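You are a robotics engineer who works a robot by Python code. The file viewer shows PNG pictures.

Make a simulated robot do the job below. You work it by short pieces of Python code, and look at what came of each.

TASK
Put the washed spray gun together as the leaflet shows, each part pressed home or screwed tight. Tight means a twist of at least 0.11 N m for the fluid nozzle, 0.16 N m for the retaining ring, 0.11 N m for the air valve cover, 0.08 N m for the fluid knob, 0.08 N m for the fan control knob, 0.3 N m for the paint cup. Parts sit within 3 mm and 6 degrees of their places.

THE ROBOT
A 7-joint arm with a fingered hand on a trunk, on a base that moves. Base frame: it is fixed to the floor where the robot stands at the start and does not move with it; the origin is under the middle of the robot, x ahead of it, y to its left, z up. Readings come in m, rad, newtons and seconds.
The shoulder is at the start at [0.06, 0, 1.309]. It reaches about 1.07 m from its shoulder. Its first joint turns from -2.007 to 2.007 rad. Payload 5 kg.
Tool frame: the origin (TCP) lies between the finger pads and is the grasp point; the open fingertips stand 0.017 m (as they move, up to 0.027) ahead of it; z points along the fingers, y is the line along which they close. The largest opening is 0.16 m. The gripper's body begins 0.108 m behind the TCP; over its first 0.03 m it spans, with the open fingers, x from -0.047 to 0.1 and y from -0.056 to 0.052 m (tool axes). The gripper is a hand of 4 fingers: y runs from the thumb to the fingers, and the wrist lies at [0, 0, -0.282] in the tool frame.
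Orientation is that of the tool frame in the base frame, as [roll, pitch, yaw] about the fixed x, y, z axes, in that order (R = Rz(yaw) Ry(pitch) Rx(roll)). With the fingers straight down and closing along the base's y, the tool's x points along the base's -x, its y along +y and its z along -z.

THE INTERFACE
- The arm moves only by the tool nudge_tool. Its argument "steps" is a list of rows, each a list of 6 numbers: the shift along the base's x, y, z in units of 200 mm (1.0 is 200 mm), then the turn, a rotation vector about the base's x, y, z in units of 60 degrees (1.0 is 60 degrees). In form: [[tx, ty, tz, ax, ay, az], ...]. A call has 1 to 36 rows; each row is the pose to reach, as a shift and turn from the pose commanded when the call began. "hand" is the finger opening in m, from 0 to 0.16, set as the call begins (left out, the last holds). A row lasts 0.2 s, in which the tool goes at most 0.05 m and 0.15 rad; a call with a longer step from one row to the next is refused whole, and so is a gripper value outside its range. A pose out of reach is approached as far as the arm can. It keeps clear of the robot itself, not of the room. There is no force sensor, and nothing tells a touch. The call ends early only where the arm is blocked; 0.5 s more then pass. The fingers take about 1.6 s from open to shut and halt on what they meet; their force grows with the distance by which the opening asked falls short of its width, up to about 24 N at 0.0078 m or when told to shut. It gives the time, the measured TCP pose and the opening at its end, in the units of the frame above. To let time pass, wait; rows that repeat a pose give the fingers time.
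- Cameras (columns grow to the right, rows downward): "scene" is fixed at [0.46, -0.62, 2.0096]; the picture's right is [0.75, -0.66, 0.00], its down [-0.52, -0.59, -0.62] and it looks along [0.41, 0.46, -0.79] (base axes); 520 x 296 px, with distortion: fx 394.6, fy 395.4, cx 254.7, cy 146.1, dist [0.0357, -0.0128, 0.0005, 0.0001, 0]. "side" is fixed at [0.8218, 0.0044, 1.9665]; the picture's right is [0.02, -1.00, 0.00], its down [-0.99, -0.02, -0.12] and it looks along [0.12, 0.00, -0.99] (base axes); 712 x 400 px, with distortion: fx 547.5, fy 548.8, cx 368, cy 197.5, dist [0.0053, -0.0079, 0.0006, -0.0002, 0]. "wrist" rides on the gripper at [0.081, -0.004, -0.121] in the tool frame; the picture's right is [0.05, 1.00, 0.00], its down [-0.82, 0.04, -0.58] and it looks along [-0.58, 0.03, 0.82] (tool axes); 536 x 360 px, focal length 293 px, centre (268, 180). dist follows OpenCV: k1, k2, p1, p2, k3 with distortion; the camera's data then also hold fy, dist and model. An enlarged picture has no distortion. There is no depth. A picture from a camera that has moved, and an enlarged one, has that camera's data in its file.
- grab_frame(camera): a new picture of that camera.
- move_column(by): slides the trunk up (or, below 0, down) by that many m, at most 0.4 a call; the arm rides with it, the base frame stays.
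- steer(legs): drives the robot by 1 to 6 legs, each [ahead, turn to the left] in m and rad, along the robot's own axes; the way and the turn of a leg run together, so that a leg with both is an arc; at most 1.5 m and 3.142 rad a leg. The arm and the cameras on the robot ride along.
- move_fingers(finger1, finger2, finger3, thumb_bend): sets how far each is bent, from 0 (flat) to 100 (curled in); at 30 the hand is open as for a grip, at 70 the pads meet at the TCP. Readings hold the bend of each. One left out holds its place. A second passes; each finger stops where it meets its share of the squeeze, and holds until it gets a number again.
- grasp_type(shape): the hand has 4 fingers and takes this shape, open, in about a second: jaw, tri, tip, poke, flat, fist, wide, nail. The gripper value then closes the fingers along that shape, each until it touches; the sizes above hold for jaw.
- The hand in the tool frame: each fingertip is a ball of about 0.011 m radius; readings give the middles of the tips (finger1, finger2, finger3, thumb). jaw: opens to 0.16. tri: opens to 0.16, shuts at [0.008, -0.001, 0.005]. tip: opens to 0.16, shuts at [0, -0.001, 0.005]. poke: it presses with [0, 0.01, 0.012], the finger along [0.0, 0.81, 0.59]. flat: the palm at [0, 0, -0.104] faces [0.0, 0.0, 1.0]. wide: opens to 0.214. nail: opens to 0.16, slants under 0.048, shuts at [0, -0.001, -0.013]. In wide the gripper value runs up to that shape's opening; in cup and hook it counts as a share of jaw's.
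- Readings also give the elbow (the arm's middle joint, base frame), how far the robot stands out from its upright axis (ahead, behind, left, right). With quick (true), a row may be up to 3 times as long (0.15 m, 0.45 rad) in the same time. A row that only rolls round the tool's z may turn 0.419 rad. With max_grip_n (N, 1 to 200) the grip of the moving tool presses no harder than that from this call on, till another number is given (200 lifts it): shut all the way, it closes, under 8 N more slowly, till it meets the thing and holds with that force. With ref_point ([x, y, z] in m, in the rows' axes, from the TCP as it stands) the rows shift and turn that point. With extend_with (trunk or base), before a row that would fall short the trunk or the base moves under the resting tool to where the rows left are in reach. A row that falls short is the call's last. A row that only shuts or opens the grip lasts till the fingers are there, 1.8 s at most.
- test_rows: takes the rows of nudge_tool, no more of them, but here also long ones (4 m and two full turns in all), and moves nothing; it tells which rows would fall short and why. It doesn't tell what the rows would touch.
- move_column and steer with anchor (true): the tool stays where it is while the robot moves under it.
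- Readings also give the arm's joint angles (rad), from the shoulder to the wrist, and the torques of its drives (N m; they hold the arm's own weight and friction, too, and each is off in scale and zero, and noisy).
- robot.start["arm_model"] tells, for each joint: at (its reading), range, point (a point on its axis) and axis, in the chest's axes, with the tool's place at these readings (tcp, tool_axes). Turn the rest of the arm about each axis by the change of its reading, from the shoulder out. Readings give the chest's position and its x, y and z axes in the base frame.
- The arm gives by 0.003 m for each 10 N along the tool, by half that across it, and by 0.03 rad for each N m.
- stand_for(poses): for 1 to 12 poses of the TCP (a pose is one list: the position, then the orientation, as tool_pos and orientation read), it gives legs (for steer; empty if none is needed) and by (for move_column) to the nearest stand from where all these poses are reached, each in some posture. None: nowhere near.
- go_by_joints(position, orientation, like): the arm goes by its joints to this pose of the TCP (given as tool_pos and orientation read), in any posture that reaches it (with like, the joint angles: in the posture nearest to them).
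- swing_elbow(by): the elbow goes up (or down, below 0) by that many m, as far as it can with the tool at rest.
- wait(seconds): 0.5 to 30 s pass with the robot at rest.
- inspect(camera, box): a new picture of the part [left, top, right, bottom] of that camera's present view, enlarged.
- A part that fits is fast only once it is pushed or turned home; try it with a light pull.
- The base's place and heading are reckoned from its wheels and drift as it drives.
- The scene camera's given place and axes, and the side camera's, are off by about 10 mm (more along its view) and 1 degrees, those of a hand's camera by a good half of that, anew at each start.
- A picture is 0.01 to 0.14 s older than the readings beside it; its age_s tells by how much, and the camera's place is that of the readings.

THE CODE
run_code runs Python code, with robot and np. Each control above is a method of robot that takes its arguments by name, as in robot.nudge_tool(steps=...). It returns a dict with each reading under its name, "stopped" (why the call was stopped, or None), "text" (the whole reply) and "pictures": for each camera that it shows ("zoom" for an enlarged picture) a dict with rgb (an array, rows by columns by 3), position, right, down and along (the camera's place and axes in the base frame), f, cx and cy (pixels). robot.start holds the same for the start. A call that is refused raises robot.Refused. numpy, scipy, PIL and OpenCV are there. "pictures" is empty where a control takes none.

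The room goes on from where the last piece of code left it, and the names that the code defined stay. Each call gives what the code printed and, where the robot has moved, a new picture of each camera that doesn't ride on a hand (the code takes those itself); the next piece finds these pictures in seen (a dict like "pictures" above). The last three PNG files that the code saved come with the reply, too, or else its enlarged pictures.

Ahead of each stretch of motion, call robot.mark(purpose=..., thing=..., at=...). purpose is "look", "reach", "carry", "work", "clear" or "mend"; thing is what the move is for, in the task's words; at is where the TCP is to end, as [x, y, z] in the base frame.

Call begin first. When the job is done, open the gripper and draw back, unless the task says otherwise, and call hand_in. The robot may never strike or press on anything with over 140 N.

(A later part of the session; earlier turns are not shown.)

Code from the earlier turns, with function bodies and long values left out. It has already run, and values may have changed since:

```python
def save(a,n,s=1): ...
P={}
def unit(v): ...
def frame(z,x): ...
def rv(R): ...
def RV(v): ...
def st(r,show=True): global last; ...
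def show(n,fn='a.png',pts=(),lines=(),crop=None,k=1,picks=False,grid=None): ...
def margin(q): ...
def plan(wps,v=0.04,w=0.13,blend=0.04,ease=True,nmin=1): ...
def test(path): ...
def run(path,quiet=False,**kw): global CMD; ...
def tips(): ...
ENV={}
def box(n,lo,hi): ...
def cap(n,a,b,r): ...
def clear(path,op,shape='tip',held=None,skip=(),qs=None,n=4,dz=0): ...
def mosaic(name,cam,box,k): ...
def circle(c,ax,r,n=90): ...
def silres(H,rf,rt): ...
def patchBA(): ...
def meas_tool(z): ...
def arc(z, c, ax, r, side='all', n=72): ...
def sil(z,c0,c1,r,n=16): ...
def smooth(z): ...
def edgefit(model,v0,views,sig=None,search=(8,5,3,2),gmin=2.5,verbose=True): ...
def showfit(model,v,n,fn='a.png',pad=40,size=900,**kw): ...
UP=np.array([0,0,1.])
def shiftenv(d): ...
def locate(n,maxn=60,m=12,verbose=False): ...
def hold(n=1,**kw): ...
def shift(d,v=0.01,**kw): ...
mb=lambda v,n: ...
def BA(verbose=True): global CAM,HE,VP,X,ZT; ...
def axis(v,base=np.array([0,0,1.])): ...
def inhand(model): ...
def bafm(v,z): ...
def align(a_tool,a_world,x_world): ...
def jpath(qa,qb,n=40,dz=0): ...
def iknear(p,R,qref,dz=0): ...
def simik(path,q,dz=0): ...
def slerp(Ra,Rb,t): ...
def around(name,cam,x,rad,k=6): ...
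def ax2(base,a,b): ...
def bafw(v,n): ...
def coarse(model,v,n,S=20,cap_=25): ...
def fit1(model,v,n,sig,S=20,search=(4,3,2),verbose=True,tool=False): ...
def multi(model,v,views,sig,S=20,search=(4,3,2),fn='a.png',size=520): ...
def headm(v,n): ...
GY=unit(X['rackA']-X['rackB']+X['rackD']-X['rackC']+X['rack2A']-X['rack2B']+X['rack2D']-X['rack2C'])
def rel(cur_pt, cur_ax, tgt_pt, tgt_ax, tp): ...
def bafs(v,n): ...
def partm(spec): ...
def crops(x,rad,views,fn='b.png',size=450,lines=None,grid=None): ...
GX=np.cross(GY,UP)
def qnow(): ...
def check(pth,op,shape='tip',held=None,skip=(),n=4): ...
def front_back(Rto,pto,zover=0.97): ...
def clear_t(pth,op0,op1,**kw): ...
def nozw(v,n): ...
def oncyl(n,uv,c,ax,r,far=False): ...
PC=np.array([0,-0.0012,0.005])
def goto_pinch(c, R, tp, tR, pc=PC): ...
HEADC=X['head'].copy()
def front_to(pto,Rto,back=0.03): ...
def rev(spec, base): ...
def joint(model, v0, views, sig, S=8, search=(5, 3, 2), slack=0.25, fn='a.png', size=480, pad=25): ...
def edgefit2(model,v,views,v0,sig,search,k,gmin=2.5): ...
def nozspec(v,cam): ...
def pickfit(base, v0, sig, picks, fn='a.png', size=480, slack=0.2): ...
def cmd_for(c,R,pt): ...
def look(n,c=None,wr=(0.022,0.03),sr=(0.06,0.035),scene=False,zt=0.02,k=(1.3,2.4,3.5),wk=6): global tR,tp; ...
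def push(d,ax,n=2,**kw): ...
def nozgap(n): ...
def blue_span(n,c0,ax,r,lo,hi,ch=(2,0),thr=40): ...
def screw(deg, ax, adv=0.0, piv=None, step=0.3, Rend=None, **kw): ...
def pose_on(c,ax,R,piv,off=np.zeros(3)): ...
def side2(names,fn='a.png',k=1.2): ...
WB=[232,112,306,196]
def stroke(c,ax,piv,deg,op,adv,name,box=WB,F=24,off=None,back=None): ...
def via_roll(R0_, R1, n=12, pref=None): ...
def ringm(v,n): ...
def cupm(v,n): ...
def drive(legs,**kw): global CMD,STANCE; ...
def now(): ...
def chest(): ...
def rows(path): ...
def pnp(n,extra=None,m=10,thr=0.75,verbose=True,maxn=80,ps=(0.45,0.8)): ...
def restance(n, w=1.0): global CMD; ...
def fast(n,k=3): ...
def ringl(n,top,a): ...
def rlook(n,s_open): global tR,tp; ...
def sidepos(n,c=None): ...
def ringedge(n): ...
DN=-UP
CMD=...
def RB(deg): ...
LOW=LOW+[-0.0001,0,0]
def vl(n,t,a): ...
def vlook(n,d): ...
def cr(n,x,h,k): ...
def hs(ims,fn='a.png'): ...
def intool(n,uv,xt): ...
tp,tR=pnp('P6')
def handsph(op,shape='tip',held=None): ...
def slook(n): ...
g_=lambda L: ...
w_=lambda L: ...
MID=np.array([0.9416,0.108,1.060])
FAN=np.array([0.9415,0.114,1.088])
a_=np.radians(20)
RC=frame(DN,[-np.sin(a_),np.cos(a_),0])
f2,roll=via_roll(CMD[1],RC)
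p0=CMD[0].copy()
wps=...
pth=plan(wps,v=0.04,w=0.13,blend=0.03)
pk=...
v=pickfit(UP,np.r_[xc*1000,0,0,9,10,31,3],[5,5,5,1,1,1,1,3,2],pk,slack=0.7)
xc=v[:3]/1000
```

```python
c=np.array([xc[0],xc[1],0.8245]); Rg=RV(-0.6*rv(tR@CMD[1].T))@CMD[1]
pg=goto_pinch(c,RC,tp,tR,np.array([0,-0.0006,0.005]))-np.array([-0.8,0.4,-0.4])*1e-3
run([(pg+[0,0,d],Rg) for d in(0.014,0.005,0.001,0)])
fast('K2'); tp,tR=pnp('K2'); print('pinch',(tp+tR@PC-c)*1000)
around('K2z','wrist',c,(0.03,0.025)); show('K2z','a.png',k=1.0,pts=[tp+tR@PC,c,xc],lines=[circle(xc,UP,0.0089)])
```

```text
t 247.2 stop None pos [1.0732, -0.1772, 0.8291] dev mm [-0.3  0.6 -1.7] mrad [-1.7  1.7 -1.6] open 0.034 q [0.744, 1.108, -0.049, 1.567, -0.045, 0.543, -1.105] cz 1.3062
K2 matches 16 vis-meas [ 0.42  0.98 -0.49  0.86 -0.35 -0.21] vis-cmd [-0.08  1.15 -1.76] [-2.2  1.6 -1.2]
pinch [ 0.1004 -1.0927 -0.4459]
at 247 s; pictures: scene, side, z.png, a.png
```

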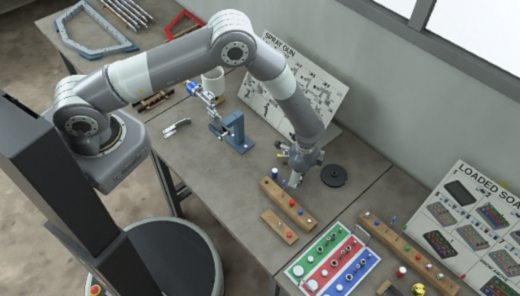

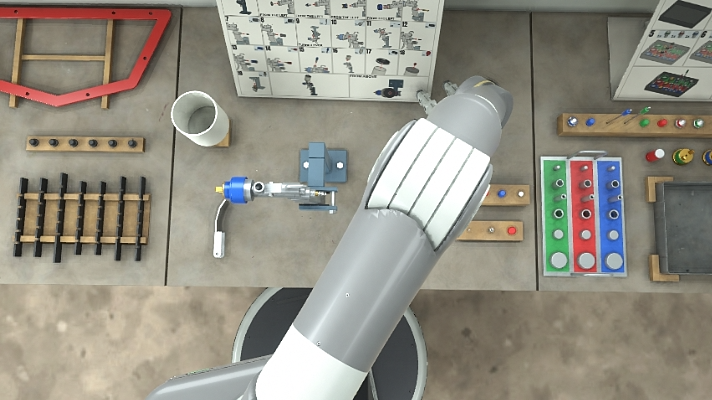

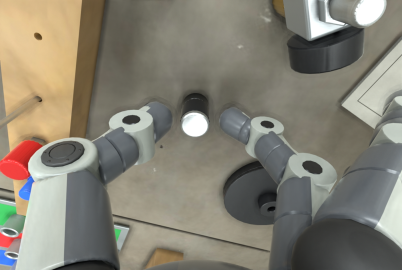

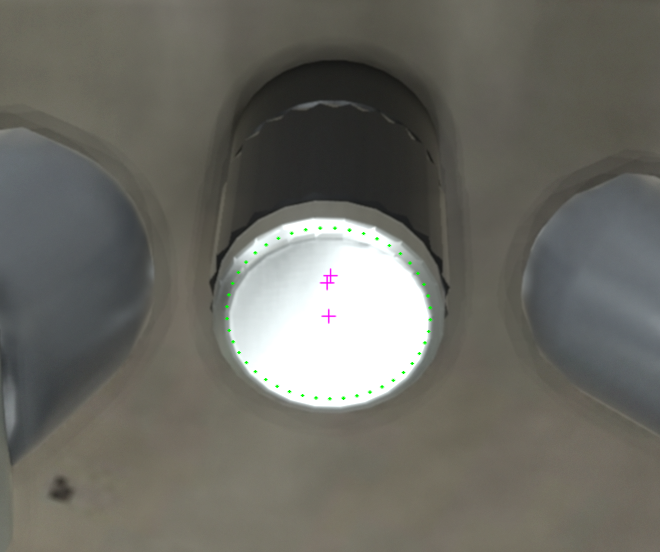

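```python
hold(2,hand=0.0,max_grip_n=16,quiet=True); tips(); around('K3z','wrist',c,(0.03,0.025))
ENV.pop('cover',None)
Rb=RB(68); f2,roll=via_roll(CMD[1],Rb); print(roll)
pB=LOW-GY*0.024-Rb@[0,-0.001,0.029]-np.array([0.2,1.0,-1.7])*1e-3
wps=[(CMD[0]+[0,0,0.07],f2(0.0,0.1)),(np.array([1.05,-0.14,0.99]),f2(0.2,0.45)),(np.array([0.965,-0.04,1.04]),f2(0.8,0.9)),(pB-GY*0.02,Rb),(pB,Rb)]
pth=plan(wps,v=0.04,w=0.13,blend=0.03); assert check(pth,0.02,'tip',held=[[0,0,0.018,0.011]],n=6)
robot.mark(purpose='carry',thing='air valve cover',at=[0.942,0.07,1.03])
run(pth); tips()
look('K4',c=LOW-GY*0.028,wr=(0.025,0.035),sr=(0.055,0.025),scene=(0.06,0.05),k=(1.5,2.8,3.5))
```

```text
tips [[0.0305, 0.1079, -0.0026], [-0.0003, 0.0171, 0.0055], [-0.0295, 0.1097, -0.0025], [-0.0005, -0.0212, 0.0042]] bend [16.0, 67.0, 16.0, 65.0] open 0.0163
-0.8441928974906846
18 every row is in reach ik 0.0 minmargin [0.43 1.15 1.97 0.9  2.61 1.03 0.27] qend [ 1.51  1.37  0.6   1.67 -0.22  1.8  -2.72]
   [('valve_in', 'held', 17, 7), ('reg', 'spare', 0, 9), ('table', 'held', 0, 21), ('leaflet', 'f3', 0, 22), ('lowb', 'held', 17, 23), ('lid', 'spare', 0, 27)]
t 253.0 stop None pos [0.9412, 0.0414, 1.03] dev mm [-1.3  1.6 -2.5] mrad [2.6 1.  0.1] open 0.0163 q [1.545, 1.393, 0.632, 1.669, -0.244, 1.773, -2.684] cz 1.3058
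tips [[0.0296, 0.0936, 0.0045], [0.0, 0.0162, 0.0062], [-0.03, 0.0948, 0.0052], [-0.0005, -0.0212, 0.0042]] bend [27.0, 67.0, 27.0, 65.0] open 0.0163
K4 matches 26 vis-meas [ 0.05  0.72  0.01 -0.38 -0.03 -0.16] vis-cmd [-0.97  1.98 -2.71] [ 1.6 -0.4  0.7]
at 253 s; pictures: scene, side, a.png, b.png, c.png
```

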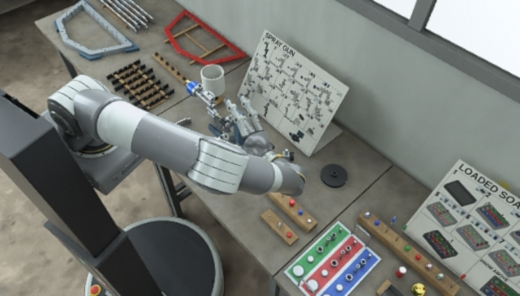

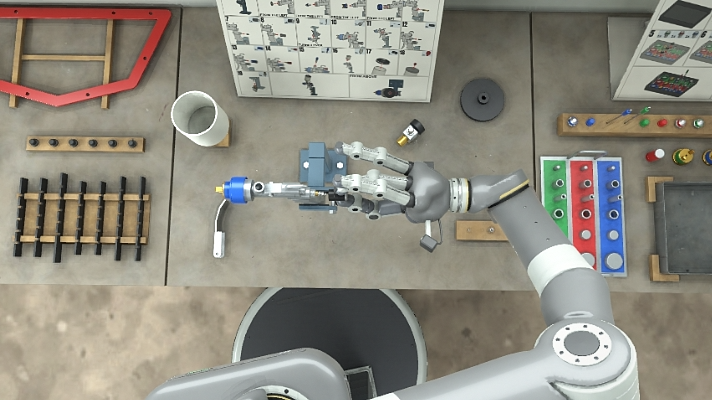

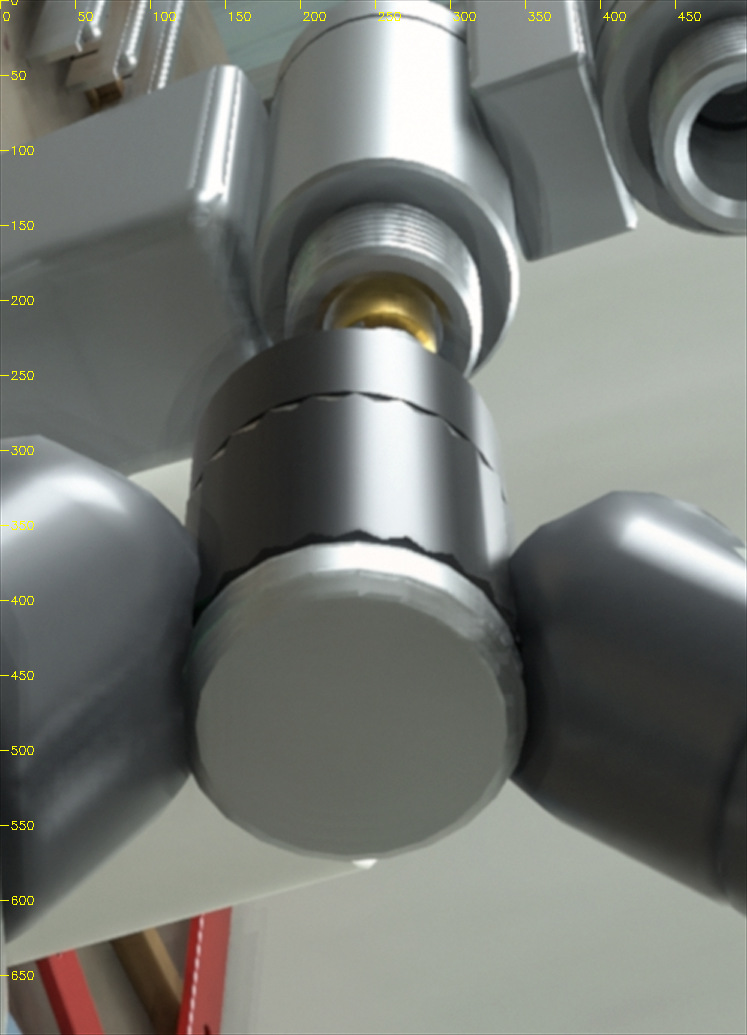

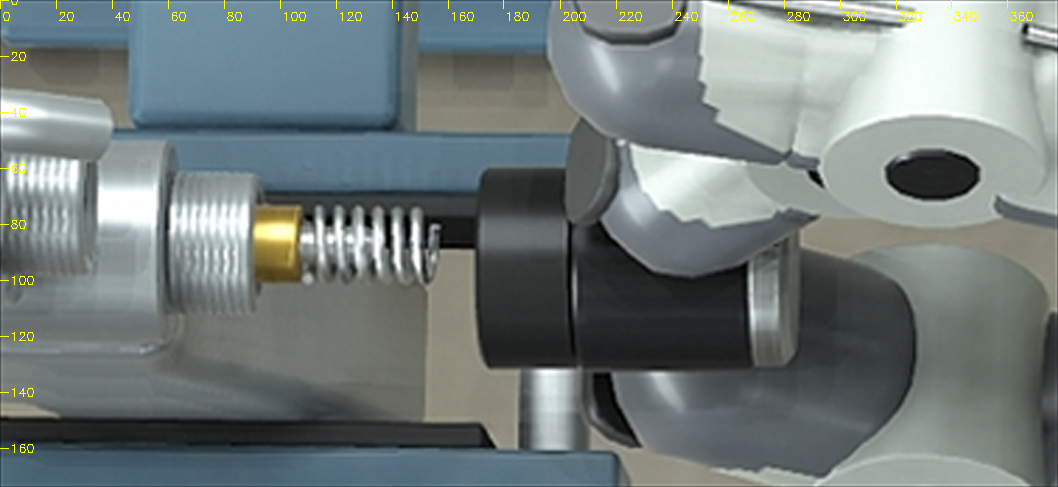

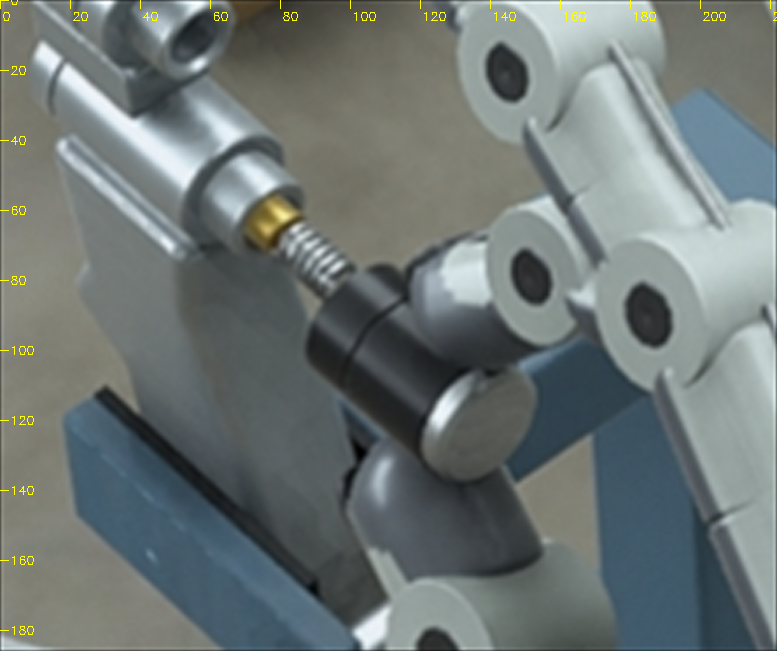

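```python
pk={'K4z':(1.5,[(lambda v:('a',0.5,v[5]),[(365,326),(250,360),(470,378)]),(('a',31,8.9),[(196,720),(506,730),(351,857),(351,597)]),(lambda v:('a',27.3,v[5]),[(357,542)])]),
'K4s':(2.8,[(lambda v:('a',0,v[5]-0.5),[(477,265)]),(lambda v:('s',1,9,v[5]),[(520,168),(520,367)]),(lambda v:('s',10,27,v[5]+0.2),[(700,368)]),(('a',31,8.9),[(800,280)])]),
'K4c':(3.5,[(('p',31),[(482,428)]),(lambda v:('a',0.5,v[5]),[(308,345),(385,266)])])}
v=pickfit(GY,np.r_[(LOW-GY*0.023)*1000-[2,0,1],0,0,10.3],[3,3,3,60,60,0.5],pk,slack=0.05,fn='a.png'); kf=v[:3]/1000; ka=ax2(GY,v[3],v[4]); print('front-port',(kf-LOW)*1000,ka-GY,'tool',tR.T@(kf-tp)*1000,tR.T@ka)
pk={'K4z':(1.5,[(('a',9.19,10.44),[(387,157),(255,300),(519,290)])]),
'K4s':(2.8,[(('s',1,8,7.31),[(215,172),(215,313)]),(('a',0,6.3),[(262,200)])])}
v=pickfit(-GY,np.r_[LOW*1000,0,0],[1,0.3,1,1,1],pk,slack=0.05,fn='b.png'); print(v[:3]-LOW*1000); LOWv=v[:3]/1000
```

```text
fit [ 939.61   69.77 1028.84  -31.81  -12.84   10.39] sd [0.11 0.18 0.1  3.29 3.59 0.08] slack [-0.    0.   -0.01 -0.01 -0.03  0.  ] 
 res [-1.4  0.1  0.1 -1.2 -1.  -4.7 -0.9  0.4 -2.9  0.  -1.   0.  -0.8 -2.6 -0.3 -0.3  0.4]
front-port [ -2.229  -24.2584  -1.0326] [-0.0318 -0.0008 -0.0128] tool [ 1.0974 -1.5177 27.7681] [ 0.0235 -0.025   0.9994]
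fit [ 941.87   93.96 1030.18   -0.     -0.02] sd [0.09 0.17 0.07 1.   1.  ] slack [ 0.    0.   -0.    0.02] 
 res [-0.4 -0.6 -0.3 -0.7 -0.3 -0.1]
[ 0.0362 -0.0688  0.3059]
at 253 s; pictures: a.png, b.png
```

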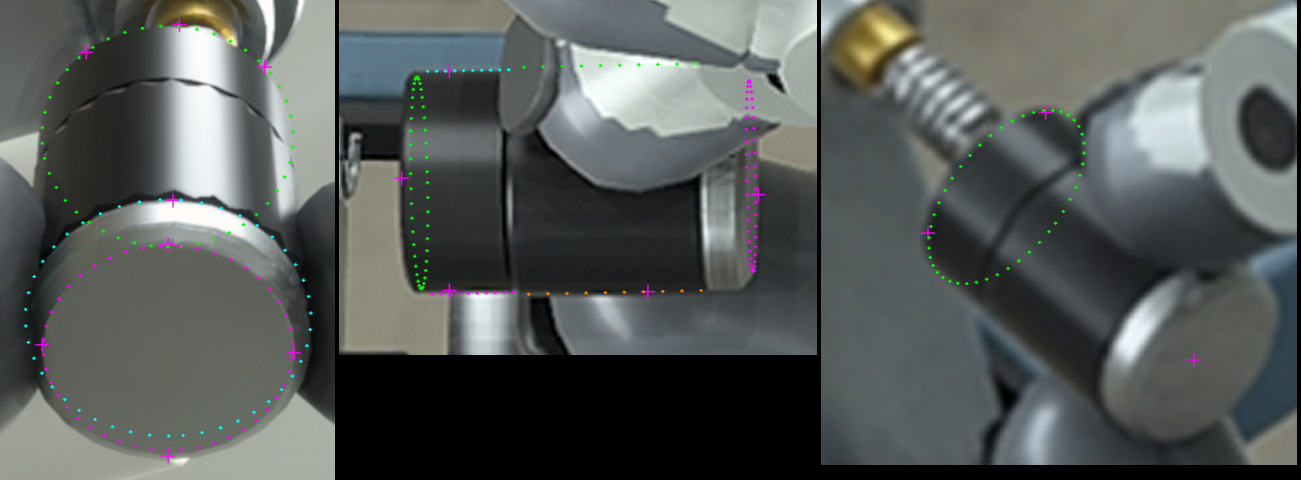

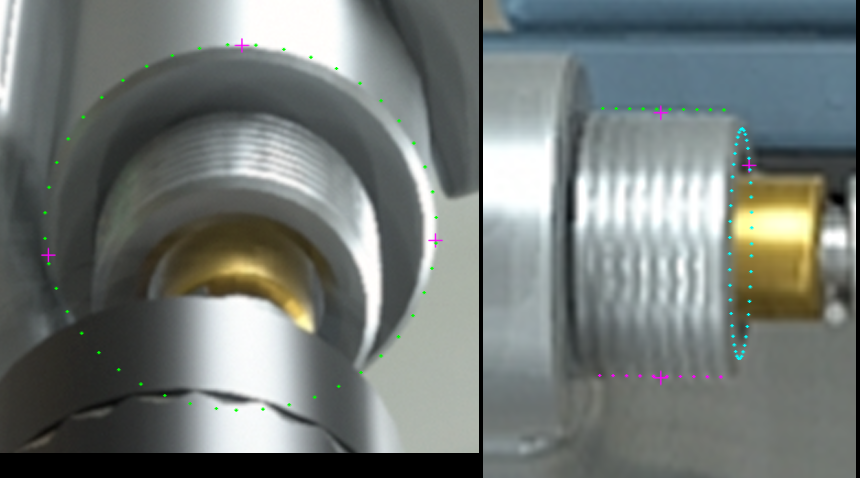

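```python
ka=unit(GY+[-0.022,0,-0.013]); LOW=(LOW+LOWv)/2
p1,R1=rel(kf,ka,LOW-GY*0.020,GY,tp)
run([(p1+GY*d,R1) for d in(0,0.006,0.012,0.016,0.018)])
def kl(n,t,a,L=0.031,r=0.0104): return sil(n,t,t-a*(L-0.003),r,n=30)+[arc(n,t-a*L,a,r-0.0015,'all',n=80),arc(n,t-a*0.0005,a,r,'all',n=80)]
def klook(n,d,C=None,L=0.031,r=0.0104):
    C=LOW if C is None else C
    look(n,c=C+GY*(d-0.012),wr=(0.022,0.03),sr=(0.05,0.022),scene=(0.05,0.04),k=(1.5,2.4,3))
    for m,fn,k in((n+'z','a.png',1.3),(n+'s','b.png',3),(n+'c','c.png',4)): show(m,fn,k=k,grid=50,lines=kl(m,C+GY*d,GY,L,r)+[arc(m,C+GY*0.0092,GY,0.01044,'all',n=80)])
klook('K5',-0.002)
```

```text
t 254.4 stop None pos [0.9442, 0.0631, 1.0304] dev mm [ 0.   1.1 -2.9] mrad [ 2.6 -2.1 -2.3] open 0.0163 q [1.546, 1.393, 0.637, 1.726, -0.182, 1.695, -2.665] cz 1.3058
K5 matches 24 vis-meas [-1.14  0.53  0.56 -0.02  1.2   0.75] vis-cmd [-1.04  1.12 -2.35] [ 1.8 -0.3 -1.7]
at 254 s; pictures: scene, side, a.png, b.png, c.png
```

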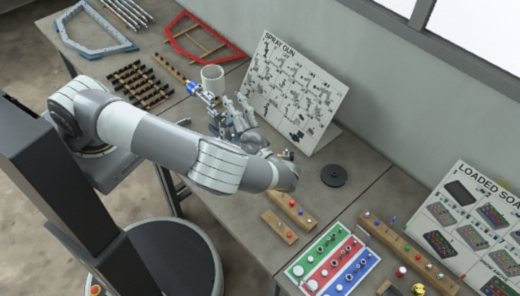

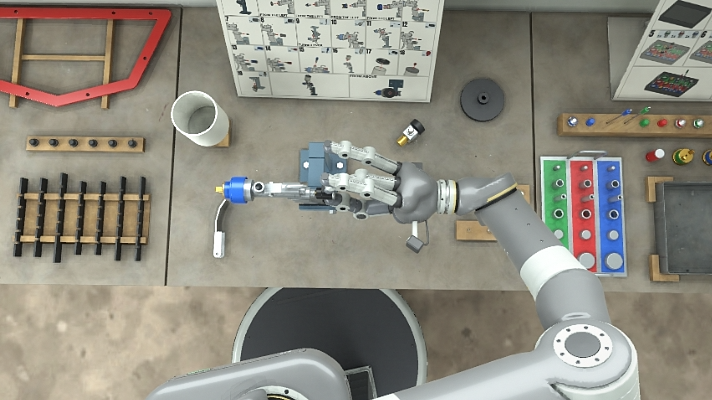

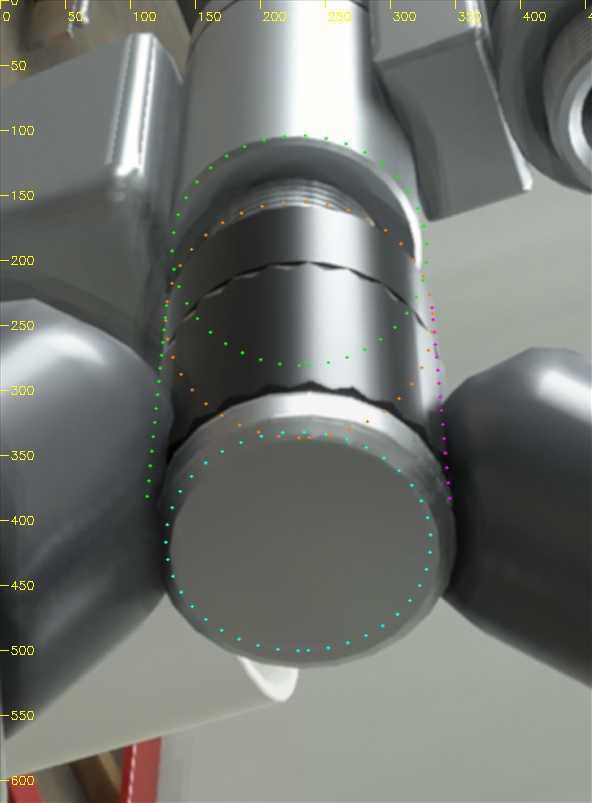

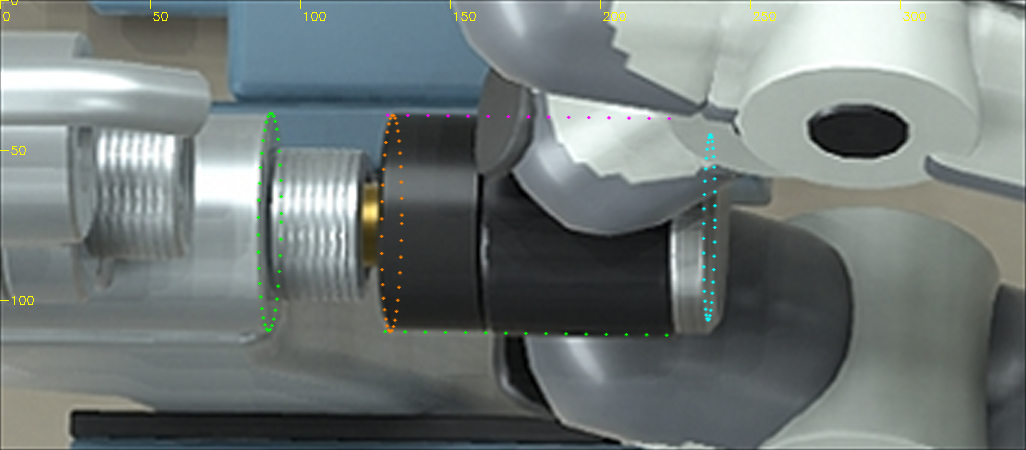

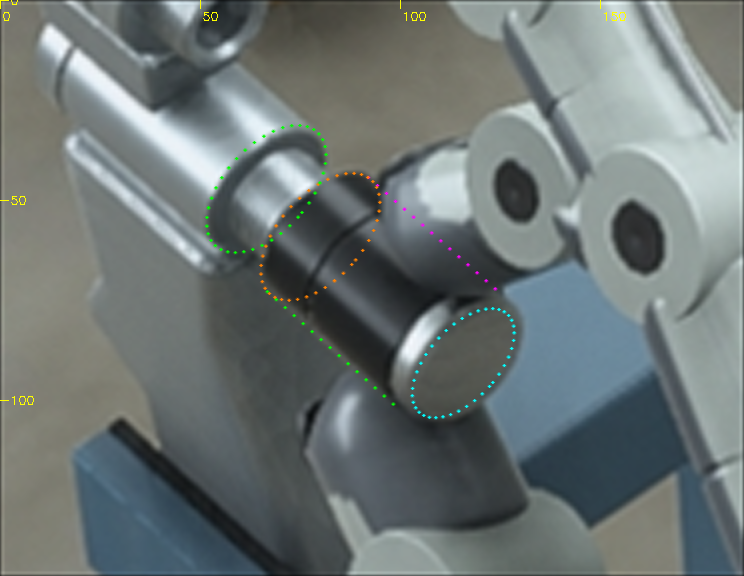

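```python
p1=CMD[0]+[-0.0001,0,-0.0003]
run([(p1+GY*d,CMD[1]) for d in(0.003,0.006,0.008,0.009)]); tips()
klook('K6',0.006,L=0.032)
```

```text
t 255.3 stop None pos [0.9448, 0.0709, 1.0314] dev mm [ 0.8 -0.1 -1.6] mrad [ 2.6  0.9 -3.3] open 0.0162 q [1.541, 1.393, 0.639, 1.744, -0.166, 1.669, -2.66] cz 1.3058
tips [[0.0296, 0.0936, 0.0045], [0.0, 0.0162, 0.0062], [-0.03, 0.0948, 0.0052], [-0.0005, -0.0212, 0.0042]] bend [27.0, 67.0, 27.0, 65.0] open 0.0162
K6 matches 24 vis-meas [-1.16  0.12 -0.4   0.13  0.85  1.17] vis-cmd [-1.09 -0.14 -2.19] [ 1.3  0.8 -1.5]
at 255 s; pictures: scene, side, a.png, b.png, c.png
```

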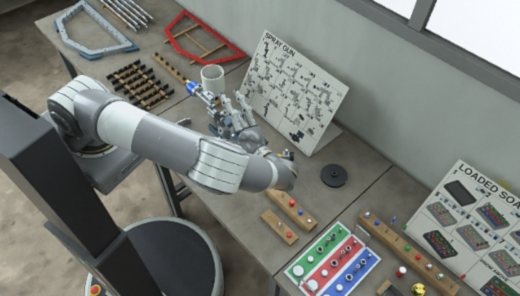

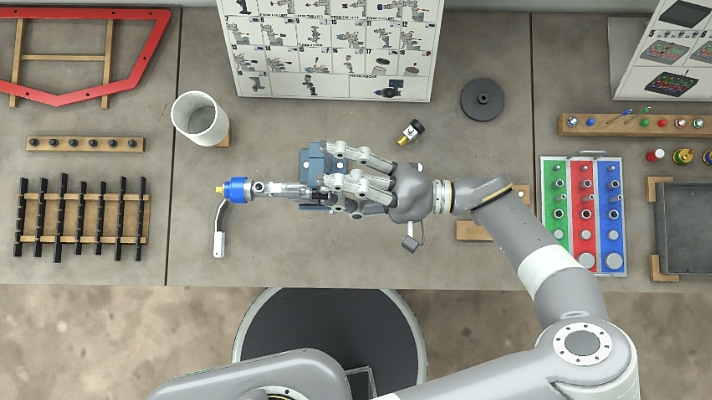

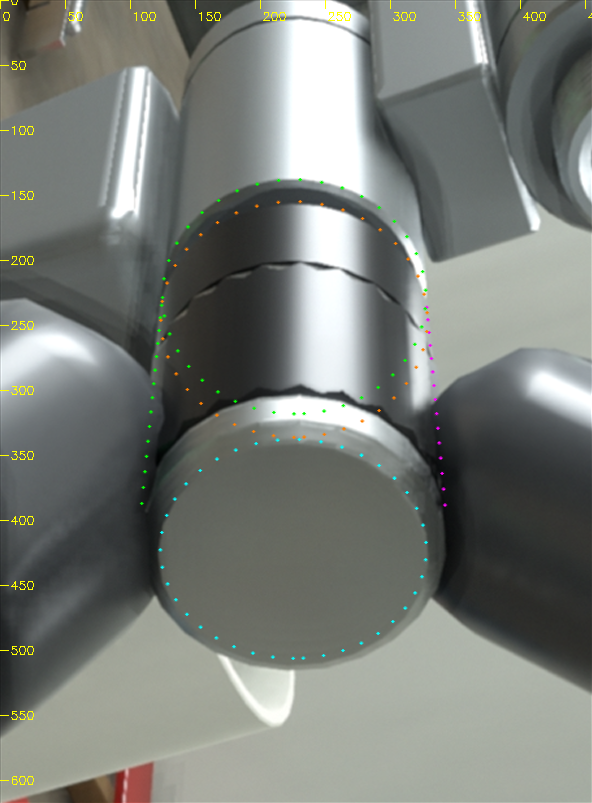

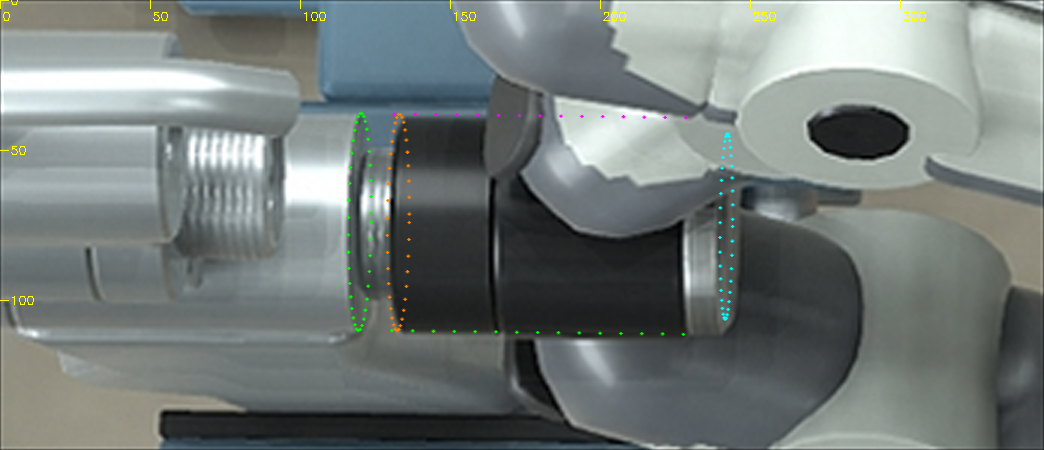

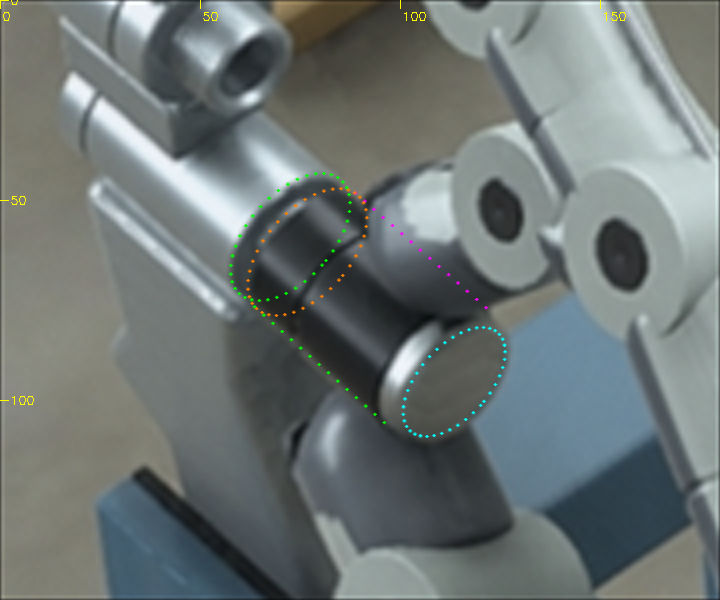

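```python
def spath(deg,ax,adv=0.0,piv=PC,step=0.3,start=None):
    p_,R_=CMD if start is None else start
    ax=unit(ax); th=np.radians(deg); n=max(1,int(np.ceil(abs(th)/step))); piv=np.array(piv); c=p_+R_@piv
    return [(c+ax*adv*1e-3*i/n-RV(ax*th*i/n)@R_@piv,RV(ax*th*i/n)@R_) for i in range(1,n+1)]
PK=np.array([0.0007,-0.001,0.005])
ENV.pop('valve_in',None); box('handle',[0.9295,0.089,0.928],[0.9535,0.134,0.975]); box('handle2',[0.9295,0.097,0.975],[0.9535,0.141,1.022])
pth=spath(75,GY,0.6,PK,0.14); check(pth,0.02,'tip',held=[[0,0,0,0.001]],n=6)
robot.mark(purpose='work',thing='air valve cover',at=[0.942,0.073,1.03])
sidepos('Ks0',LOW); mosaic('K7a','wrist',WB,6)
run(pth); tips(); mosaic('K7b','wrist',WB,6); side2(['K7a','K7b']); sidepos('Ks1',LOW); save(np.vstack([show('Ks0',None,k=2.4,grid=20),show('Ks1',None,k=2.4,grid=20)]),'b.png')
```

```text
10 every row is in reach ik 0.0 minmargin [0.44 1.34 1.96 0.81 2.73 1.   0.44] qend [ 1.22  1.22  0.27  1.76  0.07  1.86 -1.73]
   [('handle2', 'thumb', 2, 9), ('lowb', 'thumb', 2, 10), ('post', 'spare', 9, 12), ('beam', 'spare', 9, 15), ('barrel', 'f2', 0, 19), ('needle', 'arm', 0, 23)]
t 257.7 stop None pos [0.9425, 0.0704, 1.0294] dev mm [-1.4 -1.2 -2.3] mrad [ 0.3 -3.5  0.7] open 0.0162 q [1.218, 1.227, 0.267, 1.751, 0.065, 1.859, -1.737] cz 1.3072
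tips [[0.0296, 0.0936, 0.0045], [0.0, 0.0162, 0.0062], [-0.03, 0.0948, 0.0052], [-0.0005, -0.0212, 0.0042]] bend [27.0, 67.0, 27.0, 65.0] open 0.0162
at 258 s; pictures: scene, side, a.png, b.png
```

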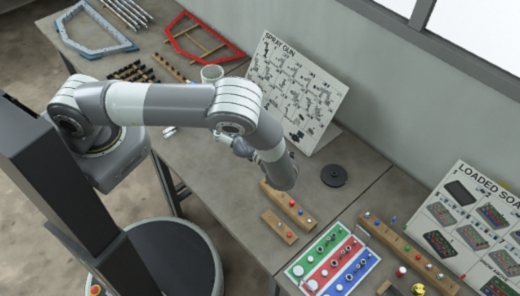

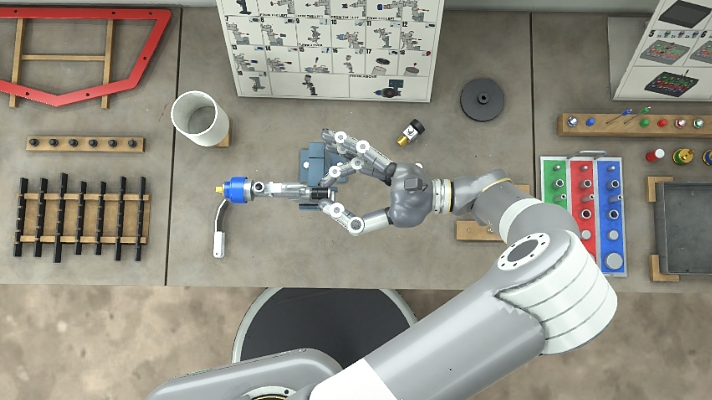

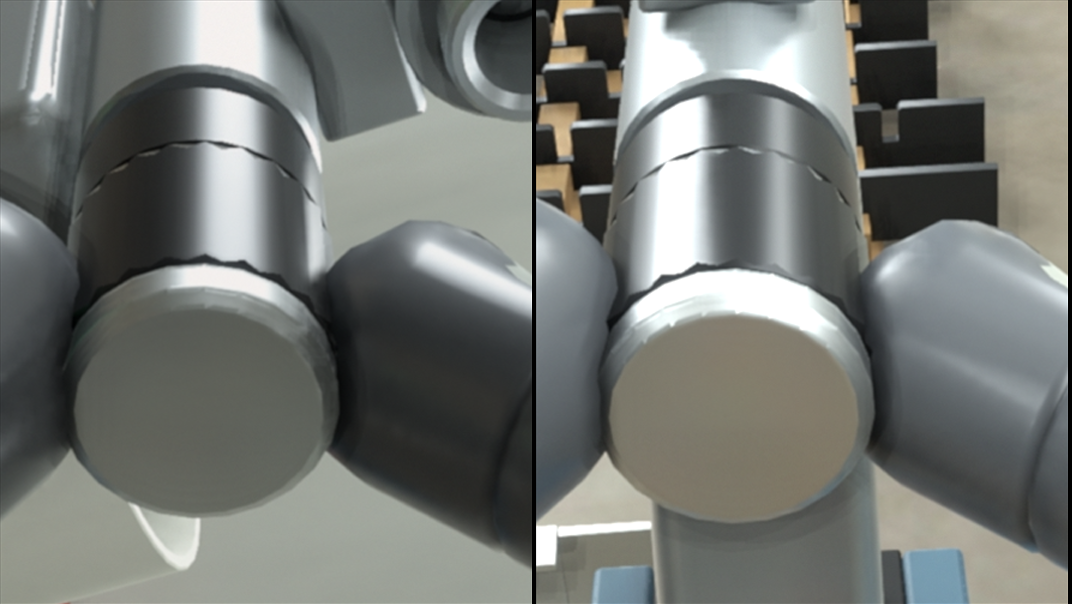

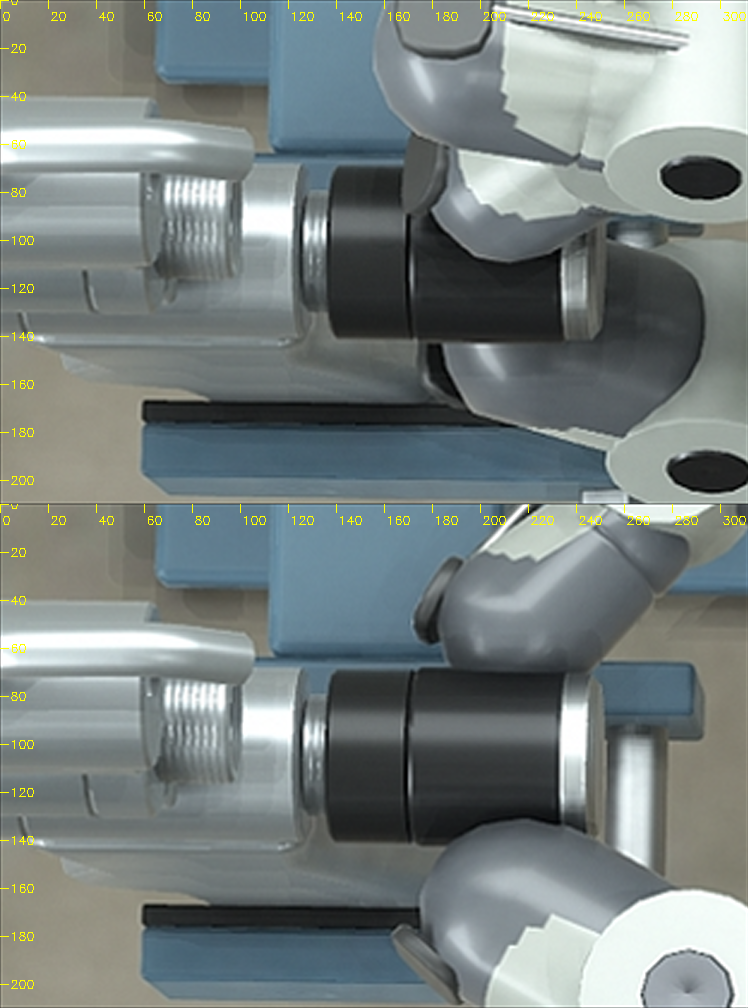

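```python
OFFB=np.array([-0.9,0.8,-2.2])*1e-3
cK=LOW+GY*(0.006-0.032+0.0065); PJ=np.array([0,-0.0008,0.005])
R0_=RB(72); pS=pose_on(cK,GY,R0_,PJ,OFFB)
back=[(CMD[0],CMD[1])]*3+plan([(pS,R0_)],w=0.14,ease=False)
ql,el=simik(back,qnow()); print(len(back),ql[-1].round(2),clear_t(back,0.16,0.03,shape='jaw'))
for deg in(330,360,400,430):
    fw=spath(deg,GY,1.0,PJ,0.38,start=(pS,R0_)); q2,e2=simik(fw,ql[-1]); print(deg,e2.max().round(4),q2[-1].round(2),np.array([margin(q) for q in q2]).min(0).round(2))
print(q2[::2].round(2)); print(clear(fw,0.03,'jaw',qs=q2,n=7))
print(test(back+fw[:16]))
```

```text
13 [ 1.55  1.4   0.66  1.73 -0.21  1.68 -2.7 ] [(11, 'handle2', 'thumb', 10), (12, 'handle2', 'thumb', 11), (12, 'handle2', 'thumb', 12)]
330 0.0 [ 0.54  1.31 -0.5   1.74 -0.18  2.86  1.53] [0.49 1.36 2.   0.83 2.68 0.   0.55]
360 0.0 [ 0.54  1.31 -0.5   1.74 -0.18  2.86  2.06] [0.49 1.37 2.   0.83 2.68 0.   0.56]
400 0.0 [ 0.54  1.31 -0.5   1.73 -0.18  2.86  2.76] [0.49 1.37 2.   0.83 2.68 0.   0.24]
430 0.0837 [ 0.53  1.33 -0.52  1.72 -0.31  2.86  3.  ] [0.49 1.37 2.01 0.83 2.55 0.   0.  ]
[[ 1.46  1.34  0.56  1.73 -0.12  1.72 -2.44]
 [ 1.28  1.25  0.34  1.73  0.    1.85 -1.92]
 [ 1.09  1.21  0.13  1.73  0.08  2.01 -1.4 ]
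 [ 0.9   1.21 -0.09  1.73  0.1   2.2  -0.88]
 [ 0.73  1.24 -0.28  1.73  0.06  2.43 -0.38]
 [ 0.6   1.29 -0.44  1.74 -0.06  2.69  0.09]
 [ 0.54  1.31 -0.5   1.74 -0.18  2.86  0.65]
 [ 0.54  1.31 -0.5   1.74 -0.18  2.86  1.4 ]
 [ 0.54  1.31 -0.5   1.73 -0.18  2.86  2.16]
 [ 0.54  1.31 -0.5   1.73 -0.18  2.86  2.91]]
[('clamp', 'f1', 9, 9), ('handle2', 'thumb', 14, 11), ('handle', 'f1', 9, 11), ('lowb', 'thumb', 17, 15), ('beam', 'f1', 8, 17), ('barrel', 'f2', 15, 17), ('needle', 'arm', 19, 20)]
every row is in reach
at 258 s; pictures: scene, side
```

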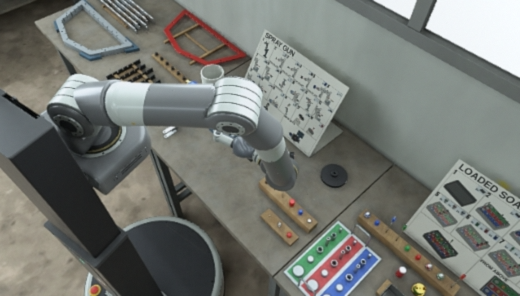

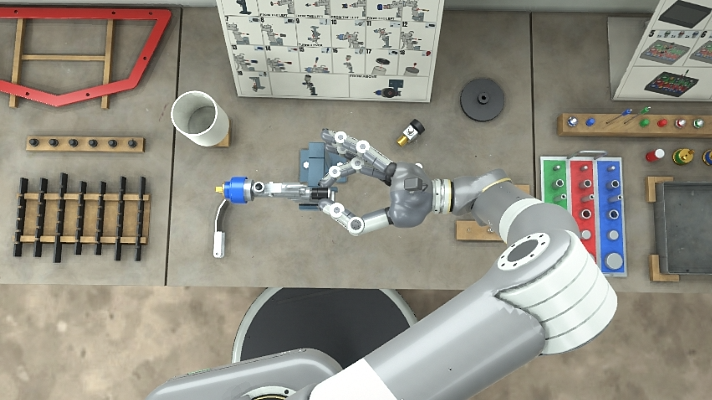

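```python
st(robot.grasp_type(shape='jaw'),False)
Rm=RB(-7); pm=pose_on(cK,GY,Rm,PJ,OFFB)
pth=[(pm,Rm)]*5+spath(-79,GY,0,PJ,0.3,start=(pm,Rm))
print(clear_t(pth,0.16,0.03,shape='jaw'))
run(pth,hand=0.03); tips()
klook('K8',0.0062,L=0.032); print('pinch',(tp+tR@PJ-cK)*1000,(tR[:,2]-GY)*1000)
```

```text
[(12, 'handle2', 'thumb', 9), (13, 'clamp', 'thumb', 8), (13, 'post', 'f3', 0)]
t 261.8 stop None pos [0.9435, 0.0697, 1.0338] dev mm [0.2 1.2 0.8] mrad [-2.1 -0.2 -3.1] open 0.0307 q [1.557, 1.401, 0.672, 1.737, -0.209, 1.665, -2.688] cz 1.3077
tips [[0.0304, 0.0248, 0.006], [0.0003, 0.0248, 0.0061], [-0.0304, 0.0245, 0.0056], [0.0002, -0.0281, 0.0046]] bend [63.0, 63.0, 63.0, 62.0] open 0.0307
K8 matches 23 vis-meas [-0.17  0.02 -0.51 -0.41  0.24 -0.74] vis-cmd [-0.66  1.18 -0.5 ] [-3.5 -0.5 -3.2]
pinch [0.2556 0.3819 1.6843] [ 3.1774  0.0105 -3.4561]
at 262 s; pictures: scene, side, a.png, b.png, c.png
```

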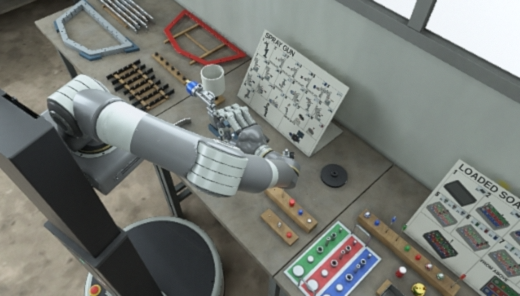

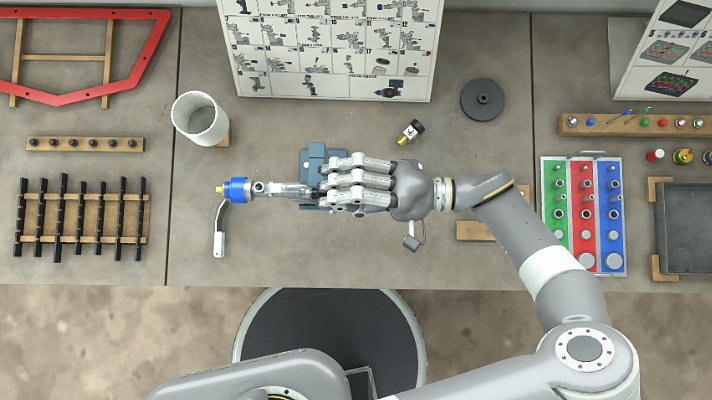

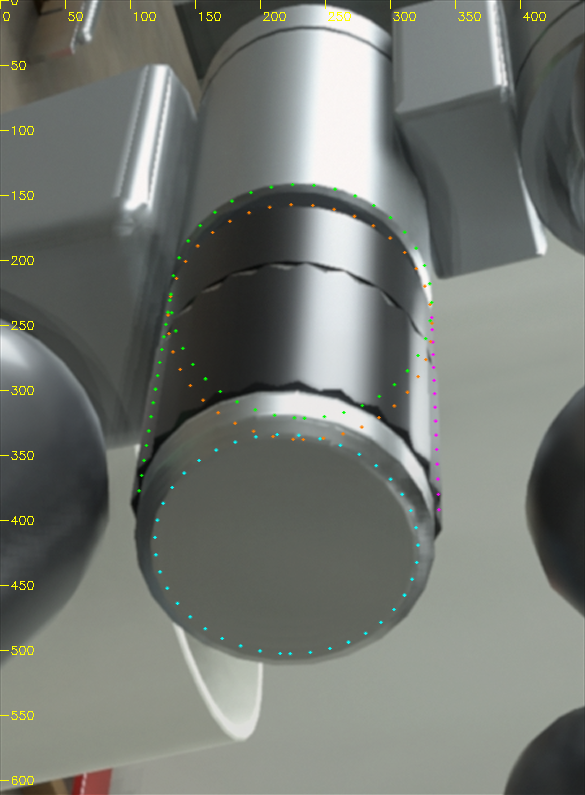

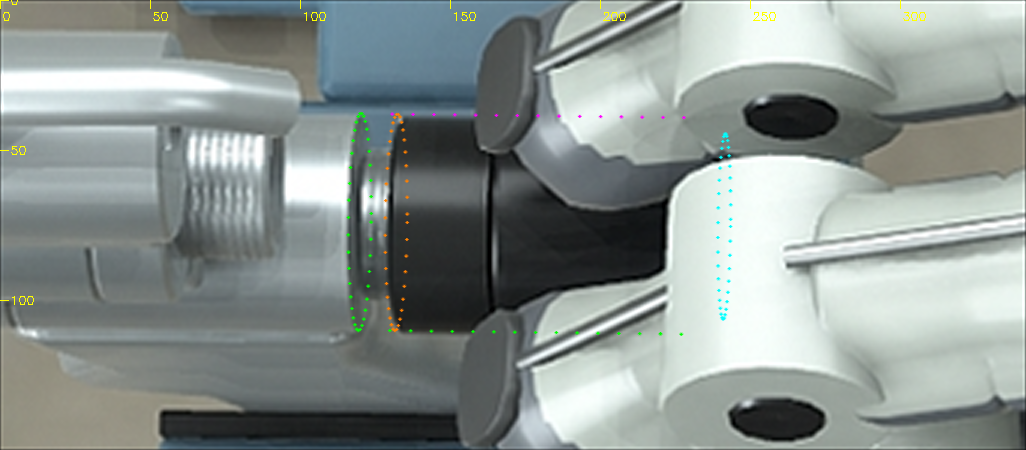

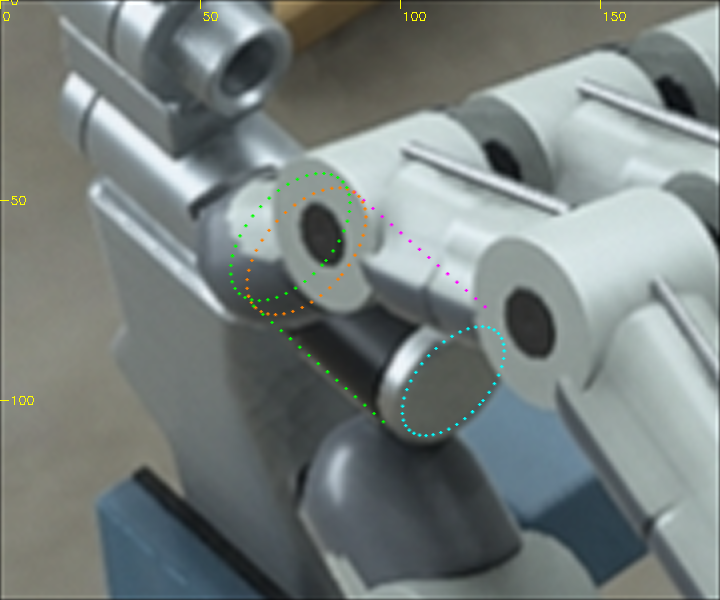

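```python
def kedge(n):
    im=P[n]['rgb'].astype(float).mean(2); b=im[92:112].mean(0); seg=b[120:150]; lo=seg[-5:].mean(); i=np.where(seg>lo+35)[0][-1]
    return round((120+i+(seg[i]-lo-35)/(seg[i]-seg[i+1]))/3.6,2)
hold(2,hand=0.012,max_grip_n=14); tips(); mosaic('K9a','wrist',WB,6); t0=last['joint torques'][6]
run(spath(260,GY,0.7,PJ,0.33)); tips(); print('tq7',t0,last['joint torques'][6]); mosaic('K9b','wrist',WB,6); side2(['K9a','K9b']); sidepos('Ks2',LOW); show('Ks2','b.png',k=2.4,grid=20)
print([kedge(n) for n in('Ks0','Ks1')])
```

```text
t 263.2 stop None pos [0.9423, 0.0706, 1.0314] dev mm [-1.   2.1 -1.6] mrad [-4.  -0.2 -2.5] open 0.018 q [1.557, 1.403, 0.67, 1.737, -0.209, 1.663, -2.688] cz 1.3076
tips [[0.0299, 0.0125, 0.0035], [-0.0005, 0.0174, 0.006], [-0.0298, 0.014, 0.0035], [0.001, -0.0206, 0.0039]] bend [70.0, 67.0, 69.0, 65.0] open 0.018
t 266.6 stop None pos [0.9423, 0.07, 1.0317] dev mm [ 0.   0.8 -0.6] mrad [ 0.5  3.2 -2.2] open 0.0144 q [0.674, 1.258, -0.349, 1.735, 0.031, 2.522, 0.679] cz 1.3084
tips [[0.0294, 0.0159, 0.0051], [-0.0002, 0.0189, 0.0072], [-0.03, 0.016, 0.0048], [0.0001, -0.0202, 0.0045]] bend [68.0, 65.0, 68.0, 66.0] open 0.0144
tq7 -0.14 -0.12
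[np.float64(37.63), np.float64(37.39)]
at 267 s; pictures: scene, side, a.png, b.png
```

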